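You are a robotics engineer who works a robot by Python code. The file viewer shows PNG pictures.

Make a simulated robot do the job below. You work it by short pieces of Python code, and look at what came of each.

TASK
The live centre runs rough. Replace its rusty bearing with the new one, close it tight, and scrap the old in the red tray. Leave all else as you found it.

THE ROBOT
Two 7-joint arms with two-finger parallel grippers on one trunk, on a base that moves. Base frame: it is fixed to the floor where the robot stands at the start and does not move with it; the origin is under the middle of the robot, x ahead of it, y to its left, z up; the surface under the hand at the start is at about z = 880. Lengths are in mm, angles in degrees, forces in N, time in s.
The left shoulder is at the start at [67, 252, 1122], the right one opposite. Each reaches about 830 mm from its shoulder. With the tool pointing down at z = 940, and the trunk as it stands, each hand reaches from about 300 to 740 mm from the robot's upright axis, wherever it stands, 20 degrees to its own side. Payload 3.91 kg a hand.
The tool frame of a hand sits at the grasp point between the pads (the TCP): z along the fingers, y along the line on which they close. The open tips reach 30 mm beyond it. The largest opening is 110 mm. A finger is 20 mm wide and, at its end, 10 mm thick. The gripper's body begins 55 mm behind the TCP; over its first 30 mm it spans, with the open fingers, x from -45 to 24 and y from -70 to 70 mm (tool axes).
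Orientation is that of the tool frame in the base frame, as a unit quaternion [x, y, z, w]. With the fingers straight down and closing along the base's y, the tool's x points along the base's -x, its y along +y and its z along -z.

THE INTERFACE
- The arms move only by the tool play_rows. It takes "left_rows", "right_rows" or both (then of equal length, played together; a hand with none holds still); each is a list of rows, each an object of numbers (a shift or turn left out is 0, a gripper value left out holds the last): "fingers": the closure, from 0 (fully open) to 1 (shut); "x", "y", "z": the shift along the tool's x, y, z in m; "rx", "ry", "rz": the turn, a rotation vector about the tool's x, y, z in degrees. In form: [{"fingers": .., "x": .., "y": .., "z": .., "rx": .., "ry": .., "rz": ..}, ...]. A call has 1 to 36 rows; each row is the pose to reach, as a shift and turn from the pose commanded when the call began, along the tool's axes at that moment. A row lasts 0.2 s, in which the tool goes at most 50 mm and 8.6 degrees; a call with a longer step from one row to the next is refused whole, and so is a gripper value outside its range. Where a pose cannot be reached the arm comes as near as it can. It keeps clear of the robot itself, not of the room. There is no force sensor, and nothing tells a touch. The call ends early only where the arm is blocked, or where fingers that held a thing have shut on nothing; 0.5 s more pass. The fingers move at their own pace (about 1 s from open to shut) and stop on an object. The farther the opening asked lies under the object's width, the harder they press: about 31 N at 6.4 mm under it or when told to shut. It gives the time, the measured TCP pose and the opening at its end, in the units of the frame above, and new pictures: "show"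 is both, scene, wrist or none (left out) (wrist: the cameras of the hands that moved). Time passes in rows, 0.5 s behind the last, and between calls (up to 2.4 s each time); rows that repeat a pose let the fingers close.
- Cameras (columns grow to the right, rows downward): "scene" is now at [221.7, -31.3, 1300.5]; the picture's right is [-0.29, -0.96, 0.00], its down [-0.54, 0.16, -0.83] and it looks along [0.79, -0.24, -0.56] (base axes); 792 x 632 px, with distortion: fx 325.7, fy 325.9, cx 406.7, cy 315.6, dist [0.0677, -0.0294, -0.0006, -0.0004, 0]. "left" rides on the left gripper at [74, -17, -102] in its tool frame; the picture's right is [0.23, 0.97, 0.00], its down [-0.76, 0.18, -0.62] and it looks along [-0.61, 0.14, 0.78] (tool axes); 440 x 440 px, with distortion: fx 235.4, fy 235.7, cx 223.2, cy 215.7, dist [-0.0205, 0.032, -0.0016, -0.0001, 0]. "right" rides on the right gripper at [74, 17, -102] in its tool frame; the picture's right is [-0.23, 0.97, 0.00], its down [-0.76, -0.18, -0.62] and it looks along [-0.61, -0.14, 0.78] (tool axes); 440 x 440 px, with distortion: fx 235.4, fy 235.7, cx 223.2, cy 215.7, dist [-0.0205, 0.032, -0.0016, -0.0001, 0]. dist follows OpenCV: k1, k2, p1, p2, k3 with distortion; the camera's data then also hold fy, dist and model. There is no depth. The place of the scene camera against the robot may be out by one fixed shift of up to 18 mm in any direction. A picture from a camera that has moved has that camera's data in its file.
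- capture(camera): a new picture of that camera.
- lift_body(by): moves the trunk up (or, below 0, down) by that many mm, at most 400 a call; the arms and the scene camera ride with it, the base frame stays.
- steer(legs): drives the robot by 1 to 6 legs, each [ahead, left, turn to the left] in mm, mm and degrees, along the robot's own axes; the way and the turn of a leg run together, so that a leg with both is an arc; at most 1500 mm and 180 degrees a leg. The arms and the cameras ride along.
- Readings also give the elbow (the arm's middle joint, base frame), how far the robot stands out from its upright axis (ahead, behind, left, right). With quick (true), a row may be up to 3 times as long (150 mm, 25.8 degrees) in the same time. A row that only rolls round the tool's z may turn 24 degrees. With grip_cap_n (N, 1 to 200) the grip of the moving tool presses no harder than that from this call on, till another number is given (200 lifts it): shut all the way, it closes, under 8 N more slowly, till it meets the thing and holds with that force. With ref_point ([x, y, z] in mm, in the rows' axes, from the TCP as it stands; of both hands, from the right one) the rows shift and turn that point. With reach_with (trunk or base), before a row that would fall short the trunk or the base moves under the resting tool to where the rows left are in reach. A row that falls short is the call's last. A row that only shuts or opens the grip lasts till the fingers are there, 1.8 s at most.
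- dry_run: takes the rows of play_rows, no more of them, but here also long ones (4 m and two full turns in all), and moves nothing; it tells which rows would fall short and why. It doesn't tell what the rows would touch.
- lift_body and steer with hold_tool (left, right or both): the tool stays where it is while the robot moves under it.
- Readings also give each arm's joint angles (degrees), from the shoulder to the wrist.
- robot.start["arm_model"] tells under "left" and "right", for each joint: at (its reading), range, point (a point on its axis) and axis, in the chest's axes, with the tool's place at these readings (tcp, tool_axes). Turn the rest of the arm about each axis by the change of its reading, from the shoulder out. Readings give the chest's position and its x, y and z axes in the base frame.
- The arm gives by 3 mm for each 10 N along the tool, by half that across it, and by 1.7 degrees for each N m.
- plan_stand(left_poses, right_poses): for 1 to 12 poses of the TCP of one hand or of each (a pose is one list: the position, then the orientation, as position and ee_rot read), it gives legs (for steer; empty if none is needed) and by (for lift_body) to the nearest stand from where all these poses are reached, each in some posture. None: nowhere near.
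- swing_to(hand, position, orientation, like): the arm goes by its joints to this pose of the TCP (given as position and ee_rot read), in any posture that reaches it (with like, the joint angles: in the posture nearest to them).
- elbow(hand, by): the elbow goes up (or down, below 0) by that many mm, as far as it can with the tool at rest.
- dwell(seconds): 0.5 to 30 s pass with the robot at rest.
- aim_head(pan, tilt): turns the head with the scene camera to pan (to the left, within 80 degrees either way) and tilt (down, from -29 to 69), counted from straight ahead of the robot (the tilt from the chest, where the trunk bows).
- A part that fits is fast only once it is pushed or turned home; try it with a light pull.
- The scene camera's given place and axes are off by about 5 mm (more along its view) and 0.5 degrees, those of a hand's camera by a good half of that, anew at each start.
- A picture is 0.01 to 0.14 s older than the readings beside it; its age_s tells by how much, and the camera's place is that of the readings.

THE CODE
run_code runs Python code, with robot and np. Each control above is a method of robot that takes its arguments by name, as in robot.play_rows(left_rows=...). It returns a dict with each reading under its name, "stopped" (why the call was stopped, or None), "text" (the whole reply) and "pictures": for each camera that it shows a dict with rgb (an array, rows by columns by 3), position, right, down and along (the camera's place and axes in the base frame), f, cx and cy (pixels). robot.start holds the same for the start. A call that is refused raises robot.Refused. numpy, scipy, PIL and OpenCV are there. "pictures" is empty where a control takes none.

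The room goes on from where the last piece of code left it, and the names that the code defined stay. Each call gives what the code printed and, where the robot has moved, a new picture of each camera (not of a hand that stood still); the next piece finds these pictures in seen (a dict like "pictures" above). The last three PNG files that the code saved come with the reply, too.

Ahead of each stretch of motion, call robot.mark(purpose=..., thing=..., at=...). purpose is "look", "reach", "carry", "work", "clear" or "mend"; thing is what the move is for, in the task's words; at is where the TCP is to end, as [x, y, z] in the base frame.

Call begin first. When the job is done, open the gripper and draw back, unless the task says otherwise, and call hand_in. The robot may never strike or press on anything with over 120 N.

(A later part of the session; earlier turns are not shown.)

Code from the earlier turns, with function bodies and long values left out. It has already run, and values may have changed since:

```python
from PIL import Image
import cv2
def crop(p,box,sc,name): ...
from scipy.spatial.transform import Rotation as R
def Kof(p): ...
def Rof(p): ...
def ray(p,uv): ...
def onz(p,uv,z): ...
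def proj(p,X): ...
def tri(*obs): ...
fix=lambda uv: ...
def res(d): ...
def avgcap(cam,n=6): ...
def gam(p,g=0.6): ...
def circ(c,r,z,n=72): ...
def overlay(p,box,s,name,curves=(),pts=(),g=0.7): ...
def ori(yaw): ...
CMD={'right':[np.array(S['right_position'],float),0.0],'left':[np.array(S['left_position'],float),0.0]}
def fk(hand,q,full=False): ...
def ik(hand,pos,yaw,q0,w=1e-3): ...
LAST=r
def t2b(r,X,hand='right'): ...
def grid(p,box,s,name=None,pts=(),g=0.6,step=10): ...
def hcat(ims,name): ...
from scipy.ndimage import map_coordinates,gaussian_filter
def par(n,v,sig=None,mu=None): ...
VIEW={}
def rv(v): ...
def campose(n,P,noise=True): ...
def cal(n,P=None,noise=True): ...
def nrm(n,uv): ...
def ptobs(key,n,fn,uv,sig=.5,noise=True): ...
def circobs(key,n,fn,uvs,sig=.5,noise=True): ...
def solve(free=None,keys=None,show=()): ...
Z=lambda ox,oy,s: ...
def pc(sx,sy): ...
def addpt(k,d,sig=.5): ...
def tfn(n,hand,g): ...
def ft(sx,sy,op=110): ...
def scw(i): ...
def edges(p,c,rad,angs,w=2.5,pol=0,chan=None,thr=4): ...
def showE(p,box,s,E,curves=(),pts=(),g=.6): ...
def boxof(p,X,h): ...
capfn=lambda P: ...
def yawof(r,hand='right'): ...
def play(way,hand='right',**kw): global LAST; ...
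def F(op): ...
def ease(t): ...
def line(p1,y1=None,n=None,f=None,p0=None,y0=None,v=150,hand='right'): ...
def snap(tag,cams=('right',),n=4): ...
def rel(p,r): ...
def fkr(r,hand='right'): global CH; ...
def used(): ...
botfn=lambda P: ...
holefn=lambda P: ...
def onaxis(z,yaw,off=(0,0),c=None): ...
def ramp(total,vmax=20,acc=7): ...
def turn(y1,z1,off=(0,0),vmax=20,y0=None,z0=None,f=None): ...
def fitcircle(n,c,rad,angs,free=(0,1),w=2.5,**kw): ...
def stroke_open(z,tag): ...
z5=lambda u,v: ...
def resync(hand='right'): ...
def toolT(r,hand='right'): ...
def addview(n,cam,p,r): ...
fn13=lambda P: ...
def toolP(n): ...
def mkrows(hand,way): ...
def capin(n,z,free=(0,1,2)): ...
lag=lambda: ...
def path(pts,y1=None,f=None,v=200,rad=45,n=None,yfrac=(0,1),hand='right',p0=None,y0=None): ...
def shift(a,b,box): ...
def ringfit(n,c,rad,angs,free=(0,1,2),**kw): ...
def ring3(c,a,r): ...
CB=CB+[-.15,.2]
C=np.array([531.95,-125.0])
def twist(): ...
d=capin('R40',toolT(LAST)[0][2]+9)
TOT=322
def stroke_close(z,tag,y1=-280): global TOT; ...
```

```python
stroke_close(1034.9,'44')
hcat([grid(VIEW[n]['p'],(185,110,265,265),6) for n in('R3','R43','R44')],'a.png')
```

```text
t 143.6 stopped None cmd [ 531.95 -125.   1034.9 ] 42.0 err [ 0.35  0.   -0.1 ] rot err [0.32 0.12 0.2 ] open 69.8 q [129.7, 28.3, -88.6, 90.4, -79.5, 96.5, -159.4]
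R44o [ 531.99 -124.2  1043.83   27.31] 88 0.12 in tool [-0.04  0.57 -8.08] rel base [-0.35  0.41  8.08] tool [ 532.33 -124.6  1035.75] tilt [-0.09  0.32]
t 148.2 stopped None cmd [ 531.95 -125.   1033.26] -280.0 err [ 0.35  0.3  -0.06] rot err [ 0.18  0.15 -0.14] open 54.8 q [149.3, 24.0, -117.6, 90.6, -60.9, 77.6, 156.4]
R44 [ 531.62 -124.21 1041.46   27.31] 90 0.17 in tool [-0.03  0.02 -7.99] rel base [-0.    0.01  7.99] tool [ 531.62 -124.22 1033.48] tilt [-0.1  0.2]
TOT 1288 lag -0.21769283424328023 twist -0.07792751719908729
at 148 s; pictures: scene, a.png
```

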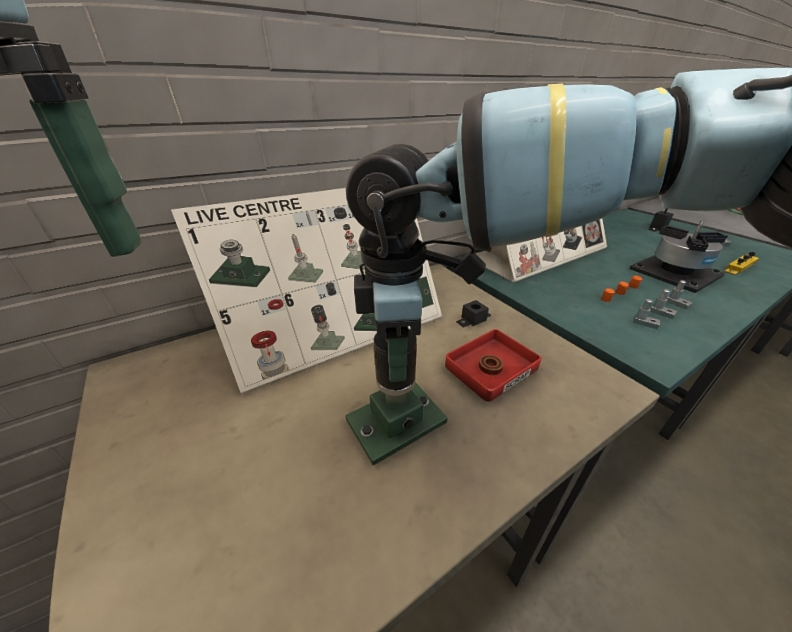

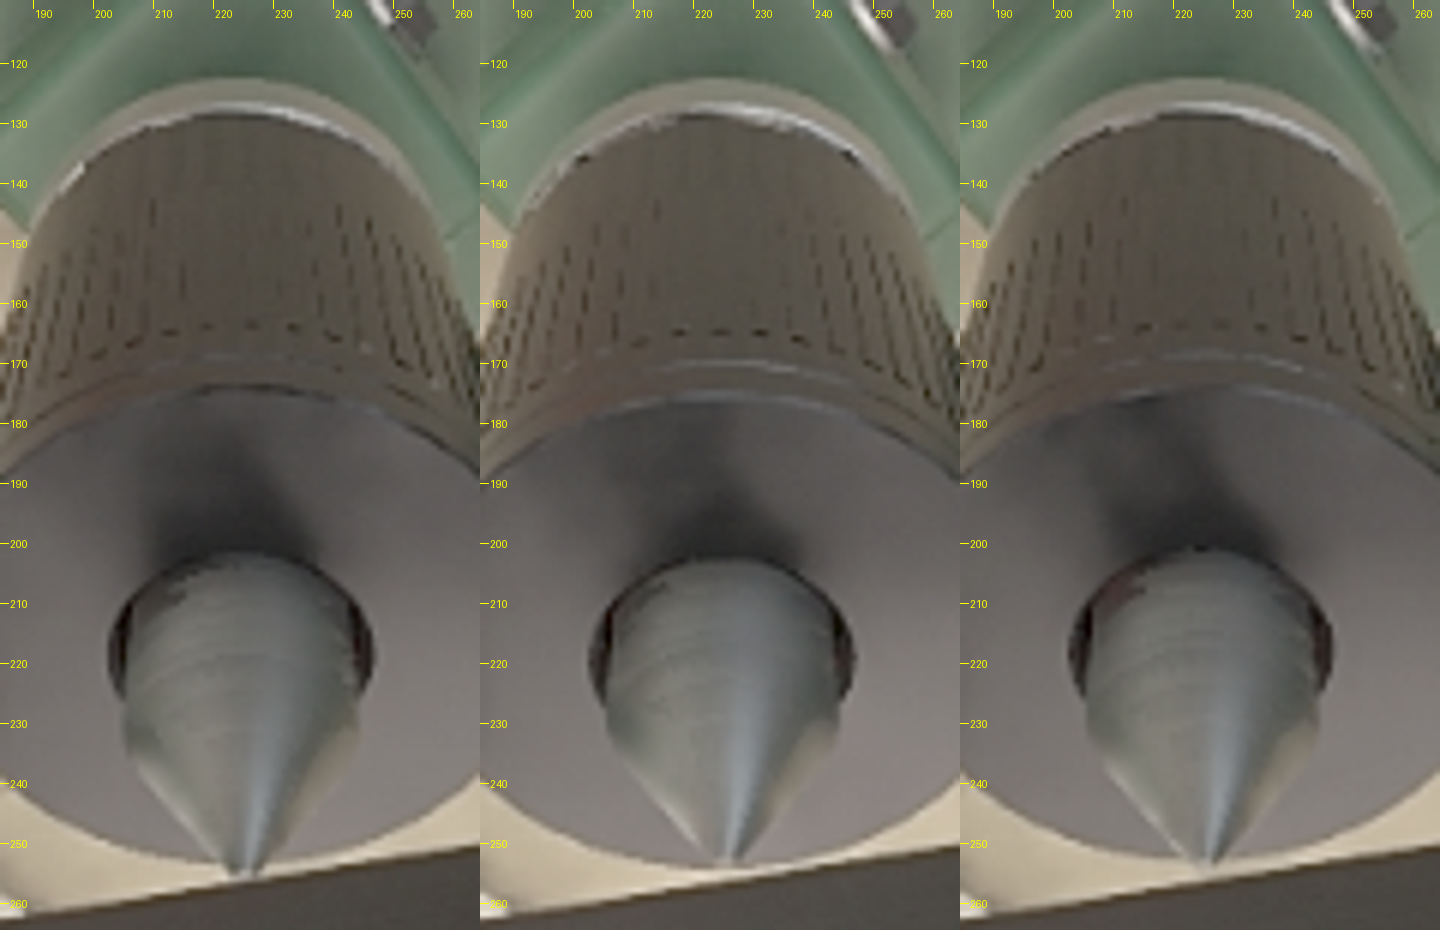

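```python
z=1032.6
robot.mark(purpose='reach',thing='cap of the live centre (new grip to tighten)',at=[float(C[0]),float(C[1]),z])
play([([*C,1033.3],-280,F(70)),([*C,1033.3],-280,F(70))]+turn(0,z,vmax=23.5,z0=1033.3))
snap('45o',('right',),3);capin('R45o',z+9.5)
robot.mark(purpose='work',thing='cap of the live centre (tighten)',at=[float(C[0]),float(C[1]),z-.7])
play([([*C,z],0,1.)]+turn(-130,z-.6));print('twist',twist());snap('45',('right',),3)
tags=['R45o','R45']
for i in range(4):
    if twist()>.6 or LAST['stopped']: break
    play(turn(CMD['right'][1]-24,z-.7,vmax=6));print('twist',twist());snap('46%d'%i,('right',),3);tags.append('R46%d'%i)
hcat([grid(VIEW[n]['p'],(185,110,265,265),4.8) for n in tags[-4:]],'a.png');print(tags)
```

```text
t 152.2 stopped None cmd [ 531.95 -125.   1032.6 ] 0.0 err [ 0.45  0.4  -0.9 ] rot err [ 0.   -0.11  0.  ] open 69.6 q [130.4, 28.4, -90.7, 90.9, -79.0, 94.9, -117.2]
R45o [ 532.64 -125.   1041.61   27.31] 89 0.16 in tool [-0.72  0.   -9.45] rel base [ 0.69 -0.01  9.45] tool [ 531.95 -124.99 1032.16] tilt [0.15 0.05]
t 155.0 stopped None cmd [ 531.95 -125.   1032.  ] -130.0 err [ 0.55 -0.3   0.2 ] rot err [-0.15  0.06  0.16] open 54.5 q [137.7, 27.6, -100.8, 90.7, -72.7, 88.5, 11.0]
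twist 0.1847722043330092
t 156.2 stopped None cmd [ 531.95 -125.   1031.9 ] -154.0 err [ 0.55 -0.3   0.2 ] rot err [-0.22 -0.05  0.82] open 54.5 q [138.7, 27.4, -102.2, 90.7, -71.8, 87.6, 34.1]
twist 0.8311721630373803
['R45o', 'R45', 'R460']
at 156 s; pictures: scene, right, a.png
```

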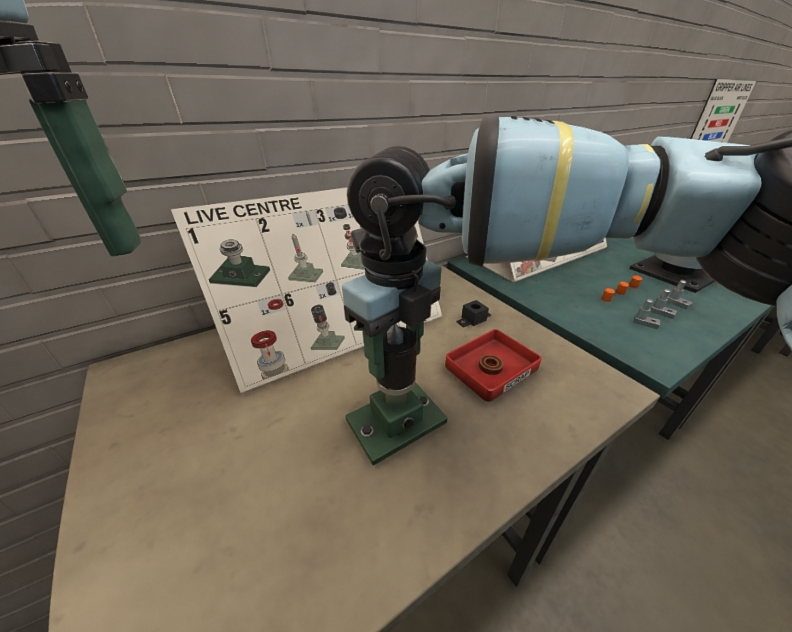

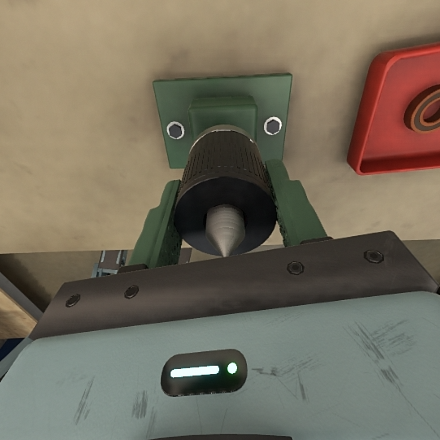

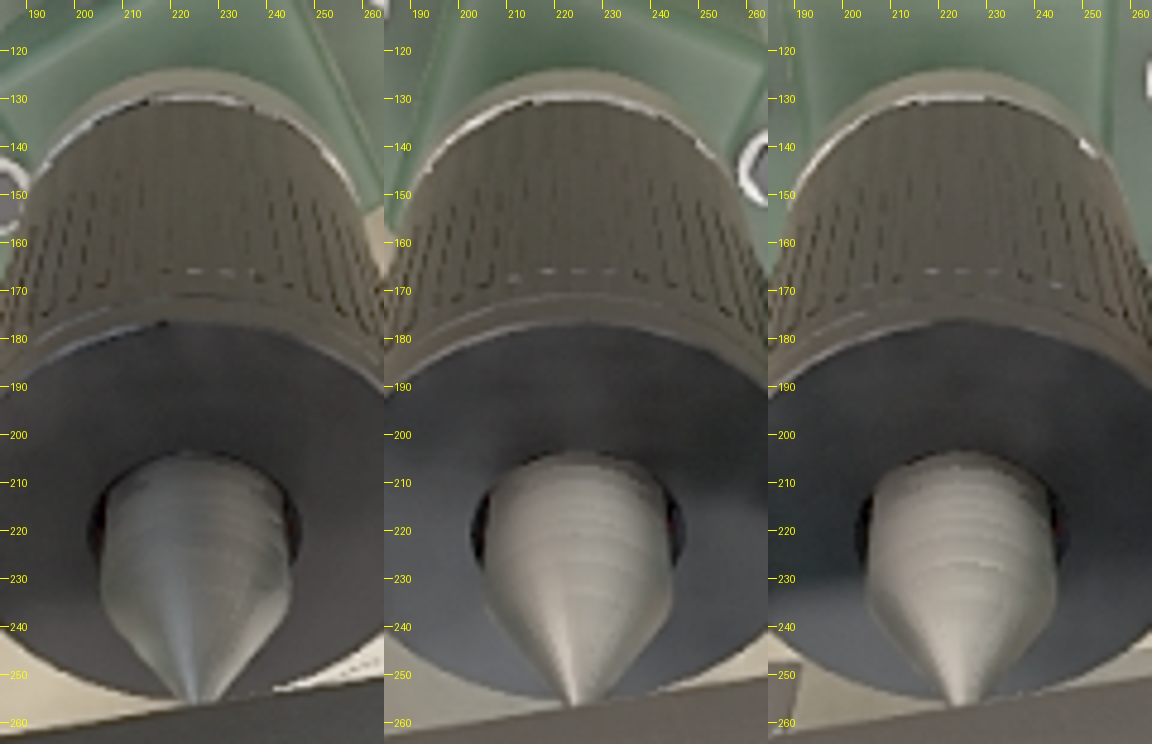

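```python
play(turn(-170,1031.9,vmax=4));print('twist',twist());snap('47',('right','scene','left'),4)
def unwrap(n):
    p=cal(n);t,M=toolT(VIEW[n]['r']);a=np.radians(np.arange(-55,80,.125));zs=np.arange(-8,30,.25)
    X=np.array([[-.6+27.3*np.cos(b),27.3*np.sin(b),zz] for zz in zs for b in a]);uv=proj(p,t+X@M.T).reshape(len(zs),len(a),2).astype(np.float32)
    im=cv2.remap(p['rgbf'].mean(2).astype(np.float32),uv[...,0],uv[...,1],cv2.INTER_CUBIC);im=im/gaussian_filter(im,(6,30));return np.clip(128+(im-1)*600,0,255).astype(np.uint8)
Image.fromarray(np.vstack([unwrap(n) for n in('R45o','R45','R460','R47')])).save('a.png')
hcat([grid(VIEW[n]['p'],(185,110,265,265),4.8) for n in('R3','R460','R47')],'b.png')
```

```text
t 157.3 stopped None cmd [ 531.95 -125.   1031.9 ] -170.0 err [ 0.85 -0.3  -0.1 ] rot err [-0.01  0.11  0.67] open 53.8 q [140.1, 27.1, -104.4, 90.6, -70.4, 86.2, 49.7]
twist 0.6518578548354913
at 157 s; pictures: scene, right, a.png, b.png
```

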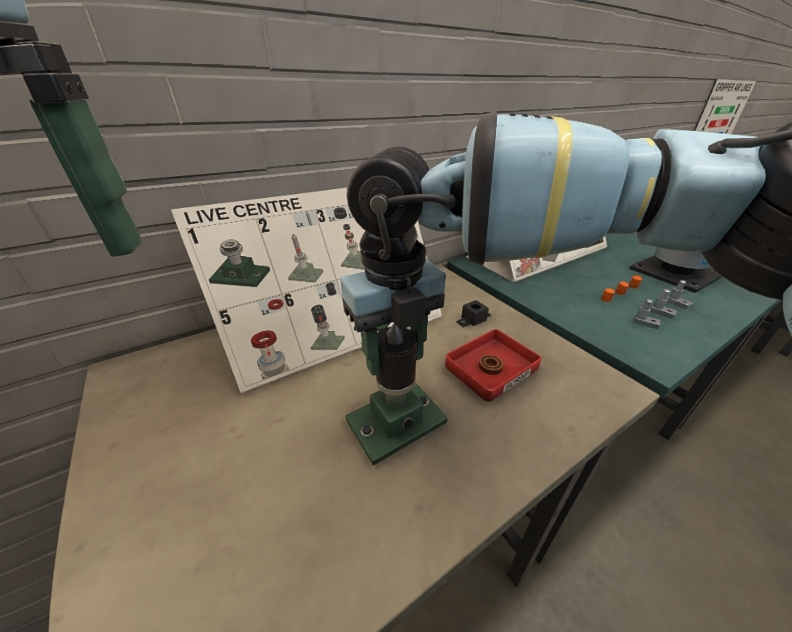

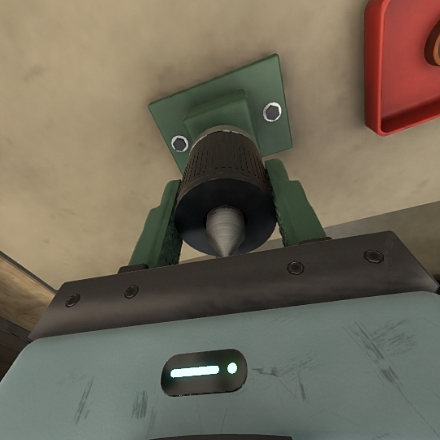

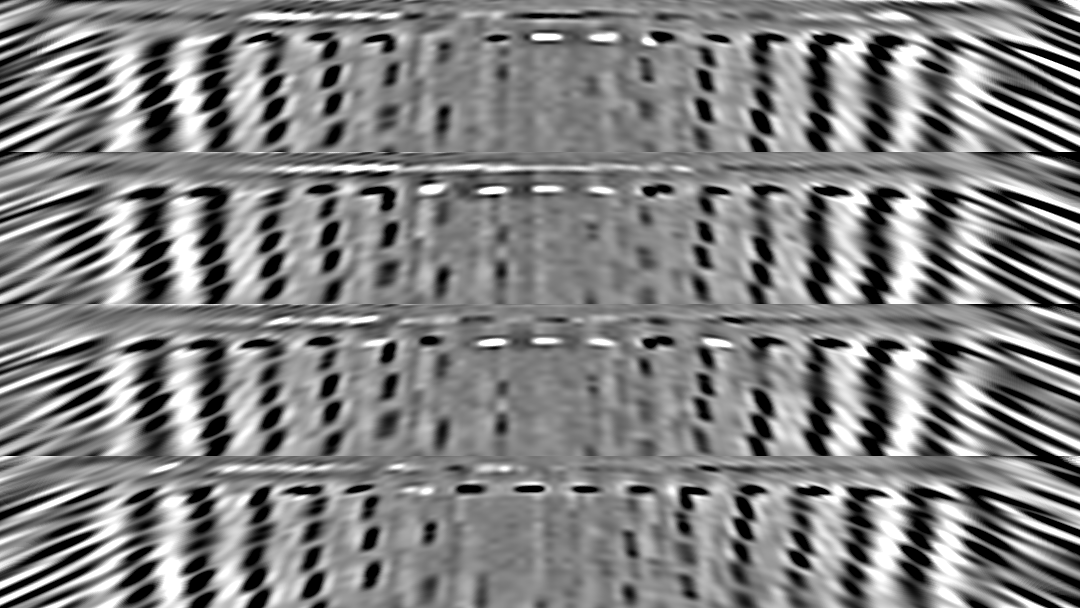

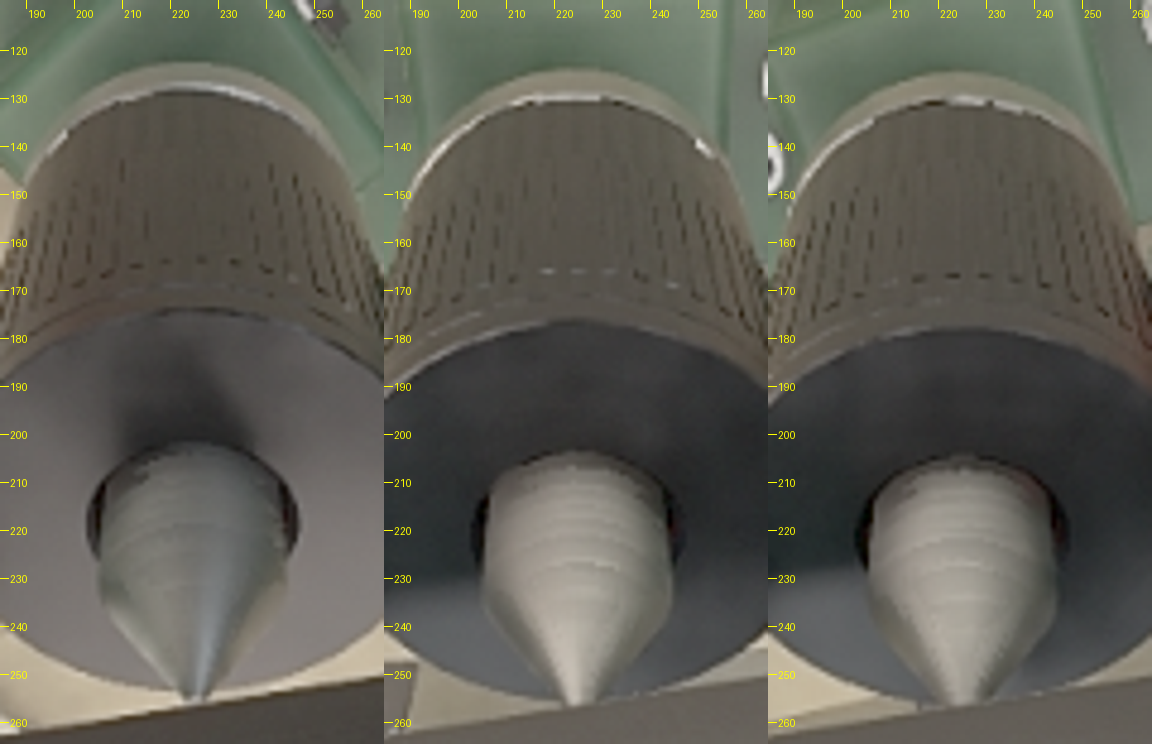

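```python
robot.mark(purpose='work',thing='cap of the live centre (light pull to check)',at=[float(C[0]),float(C[1]),1032])
play([([*C,1033],-169.5),([*C,1035.5],-169.5)]);print('lag',lag())
if lag()>2:
    END=[440.,-225.,1200.]
    robot.mark(purpose='clear',thing='live centre',at=END)
    way=[([*C,1032],-169.5),([*C,1032],-169.5,F(80))]+path([[*C,1150],END],p0=[*C,1032],f=0.,rad=40,v=200)
    d=robot.dry_run(right_rows=mkrows('right',way))['text'];print(d);assert d.startswith('every')
    play(way)
snap('48',('right','scene','left'),5)
hcat([grid(VIEW[n]['p'],(335,290,555,475),3.6,g=.8) for n in('S0','S48')],'a.png')
hcat([grid(VIEW[n]['p'],(365,315,425,400),7,g=.6) for n in('S0','S48')]+[grid(VIEW[n]['p'],(0,80,80,150),4.6,g=.6) for n in('L0','L48')],'b.png')
```

```text
t 157.9 stopped None cmd [ 531.95 -125.   1035.5 ] -169.5 err [ 0.85 -0.3  -3.6 ] rot err [-0.01  0.11  0.17] open 54.2 q [140.1, 27.1, -104.3, 90.7, -70.4, 86.2, 49.8]
lag 3.4556142252065456
every row is in reach
t 160.7 stopped None cmd [ 440. -225. 1200.] -169.5 err [0.3 0.  1. ] rot err [ 0.24 -0.09  0.05] open 110.2 q [157.6, 43.8, -95.6, 99.4, -57.6, 106.4, 48.4]
at 161 s; pictures: scene, right, a.png, b.png
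```

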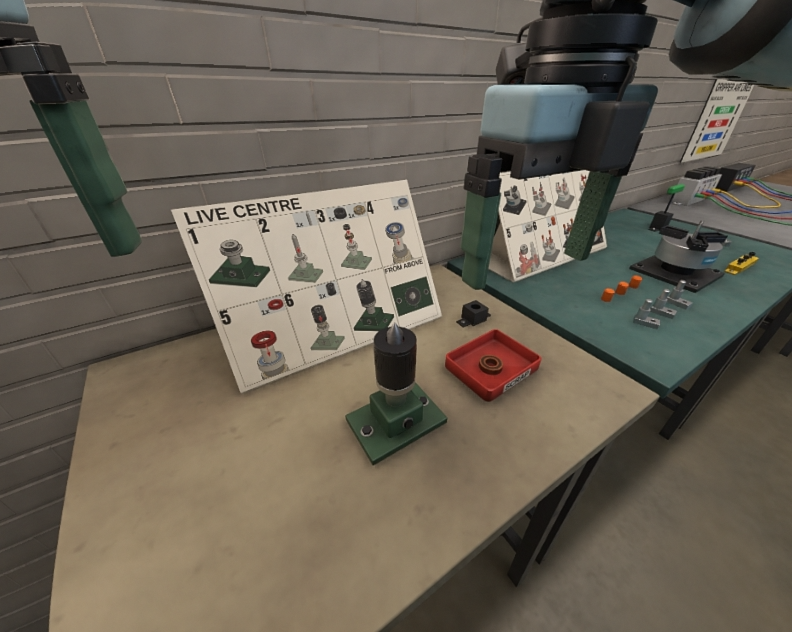

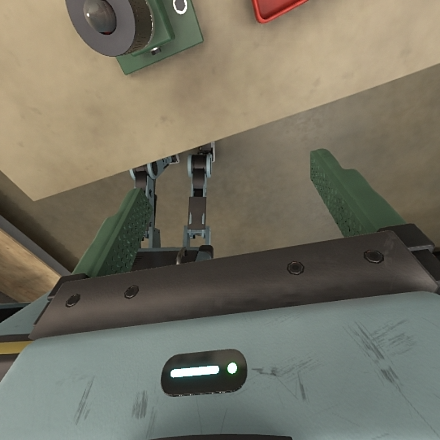

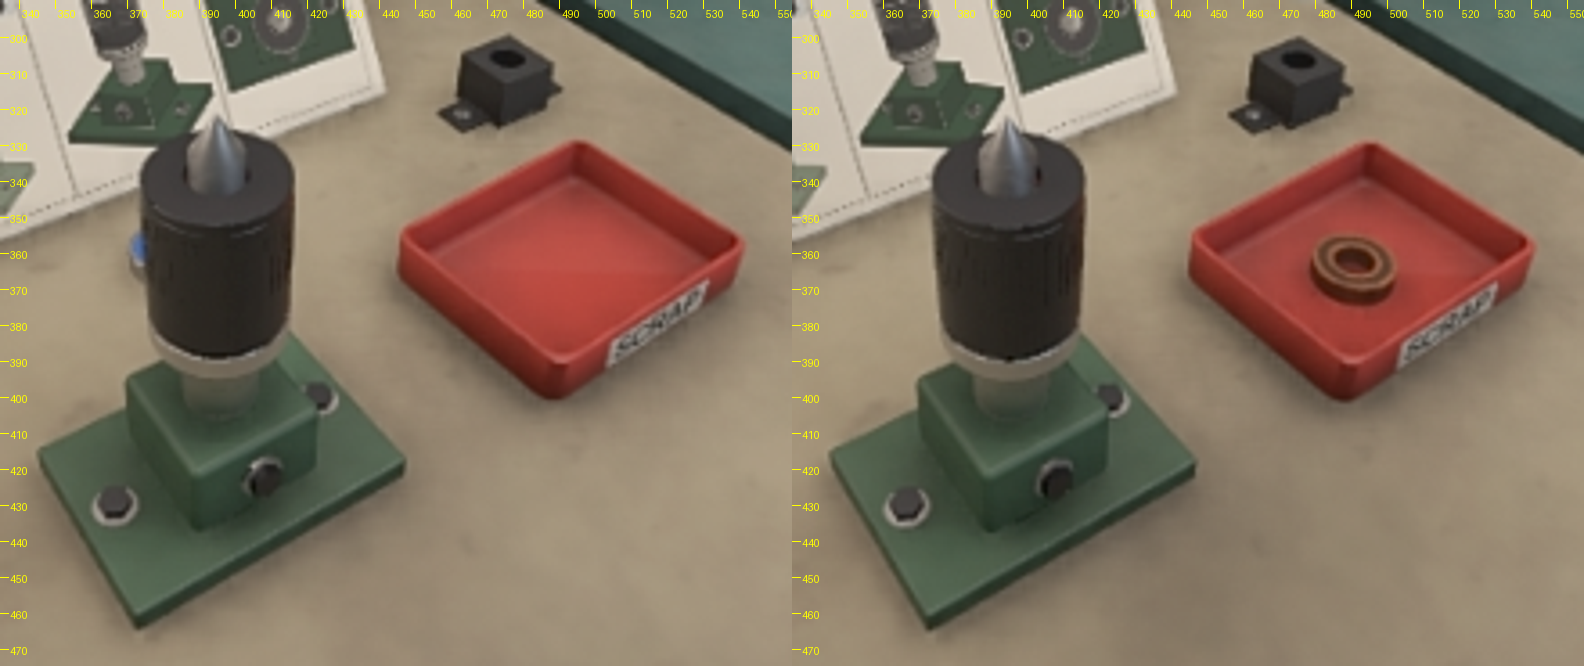

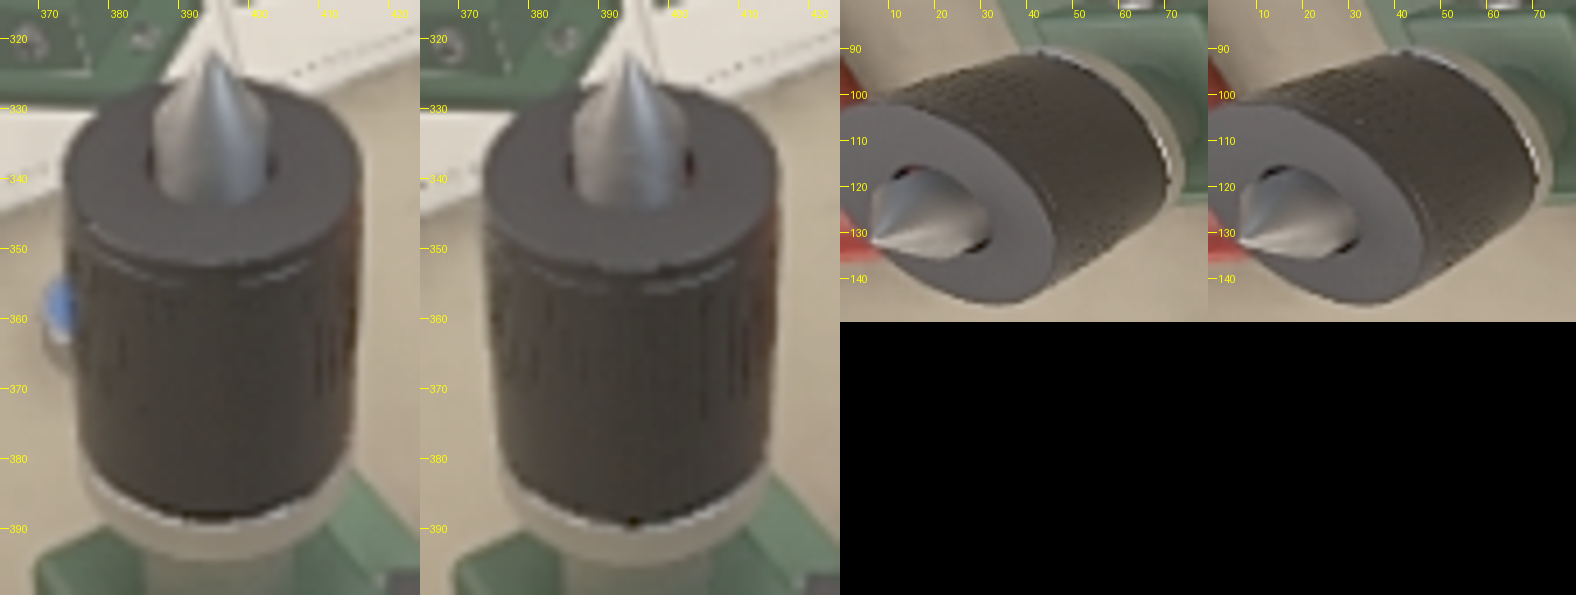

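Request:
hand_in()

```text
Handed in.
```

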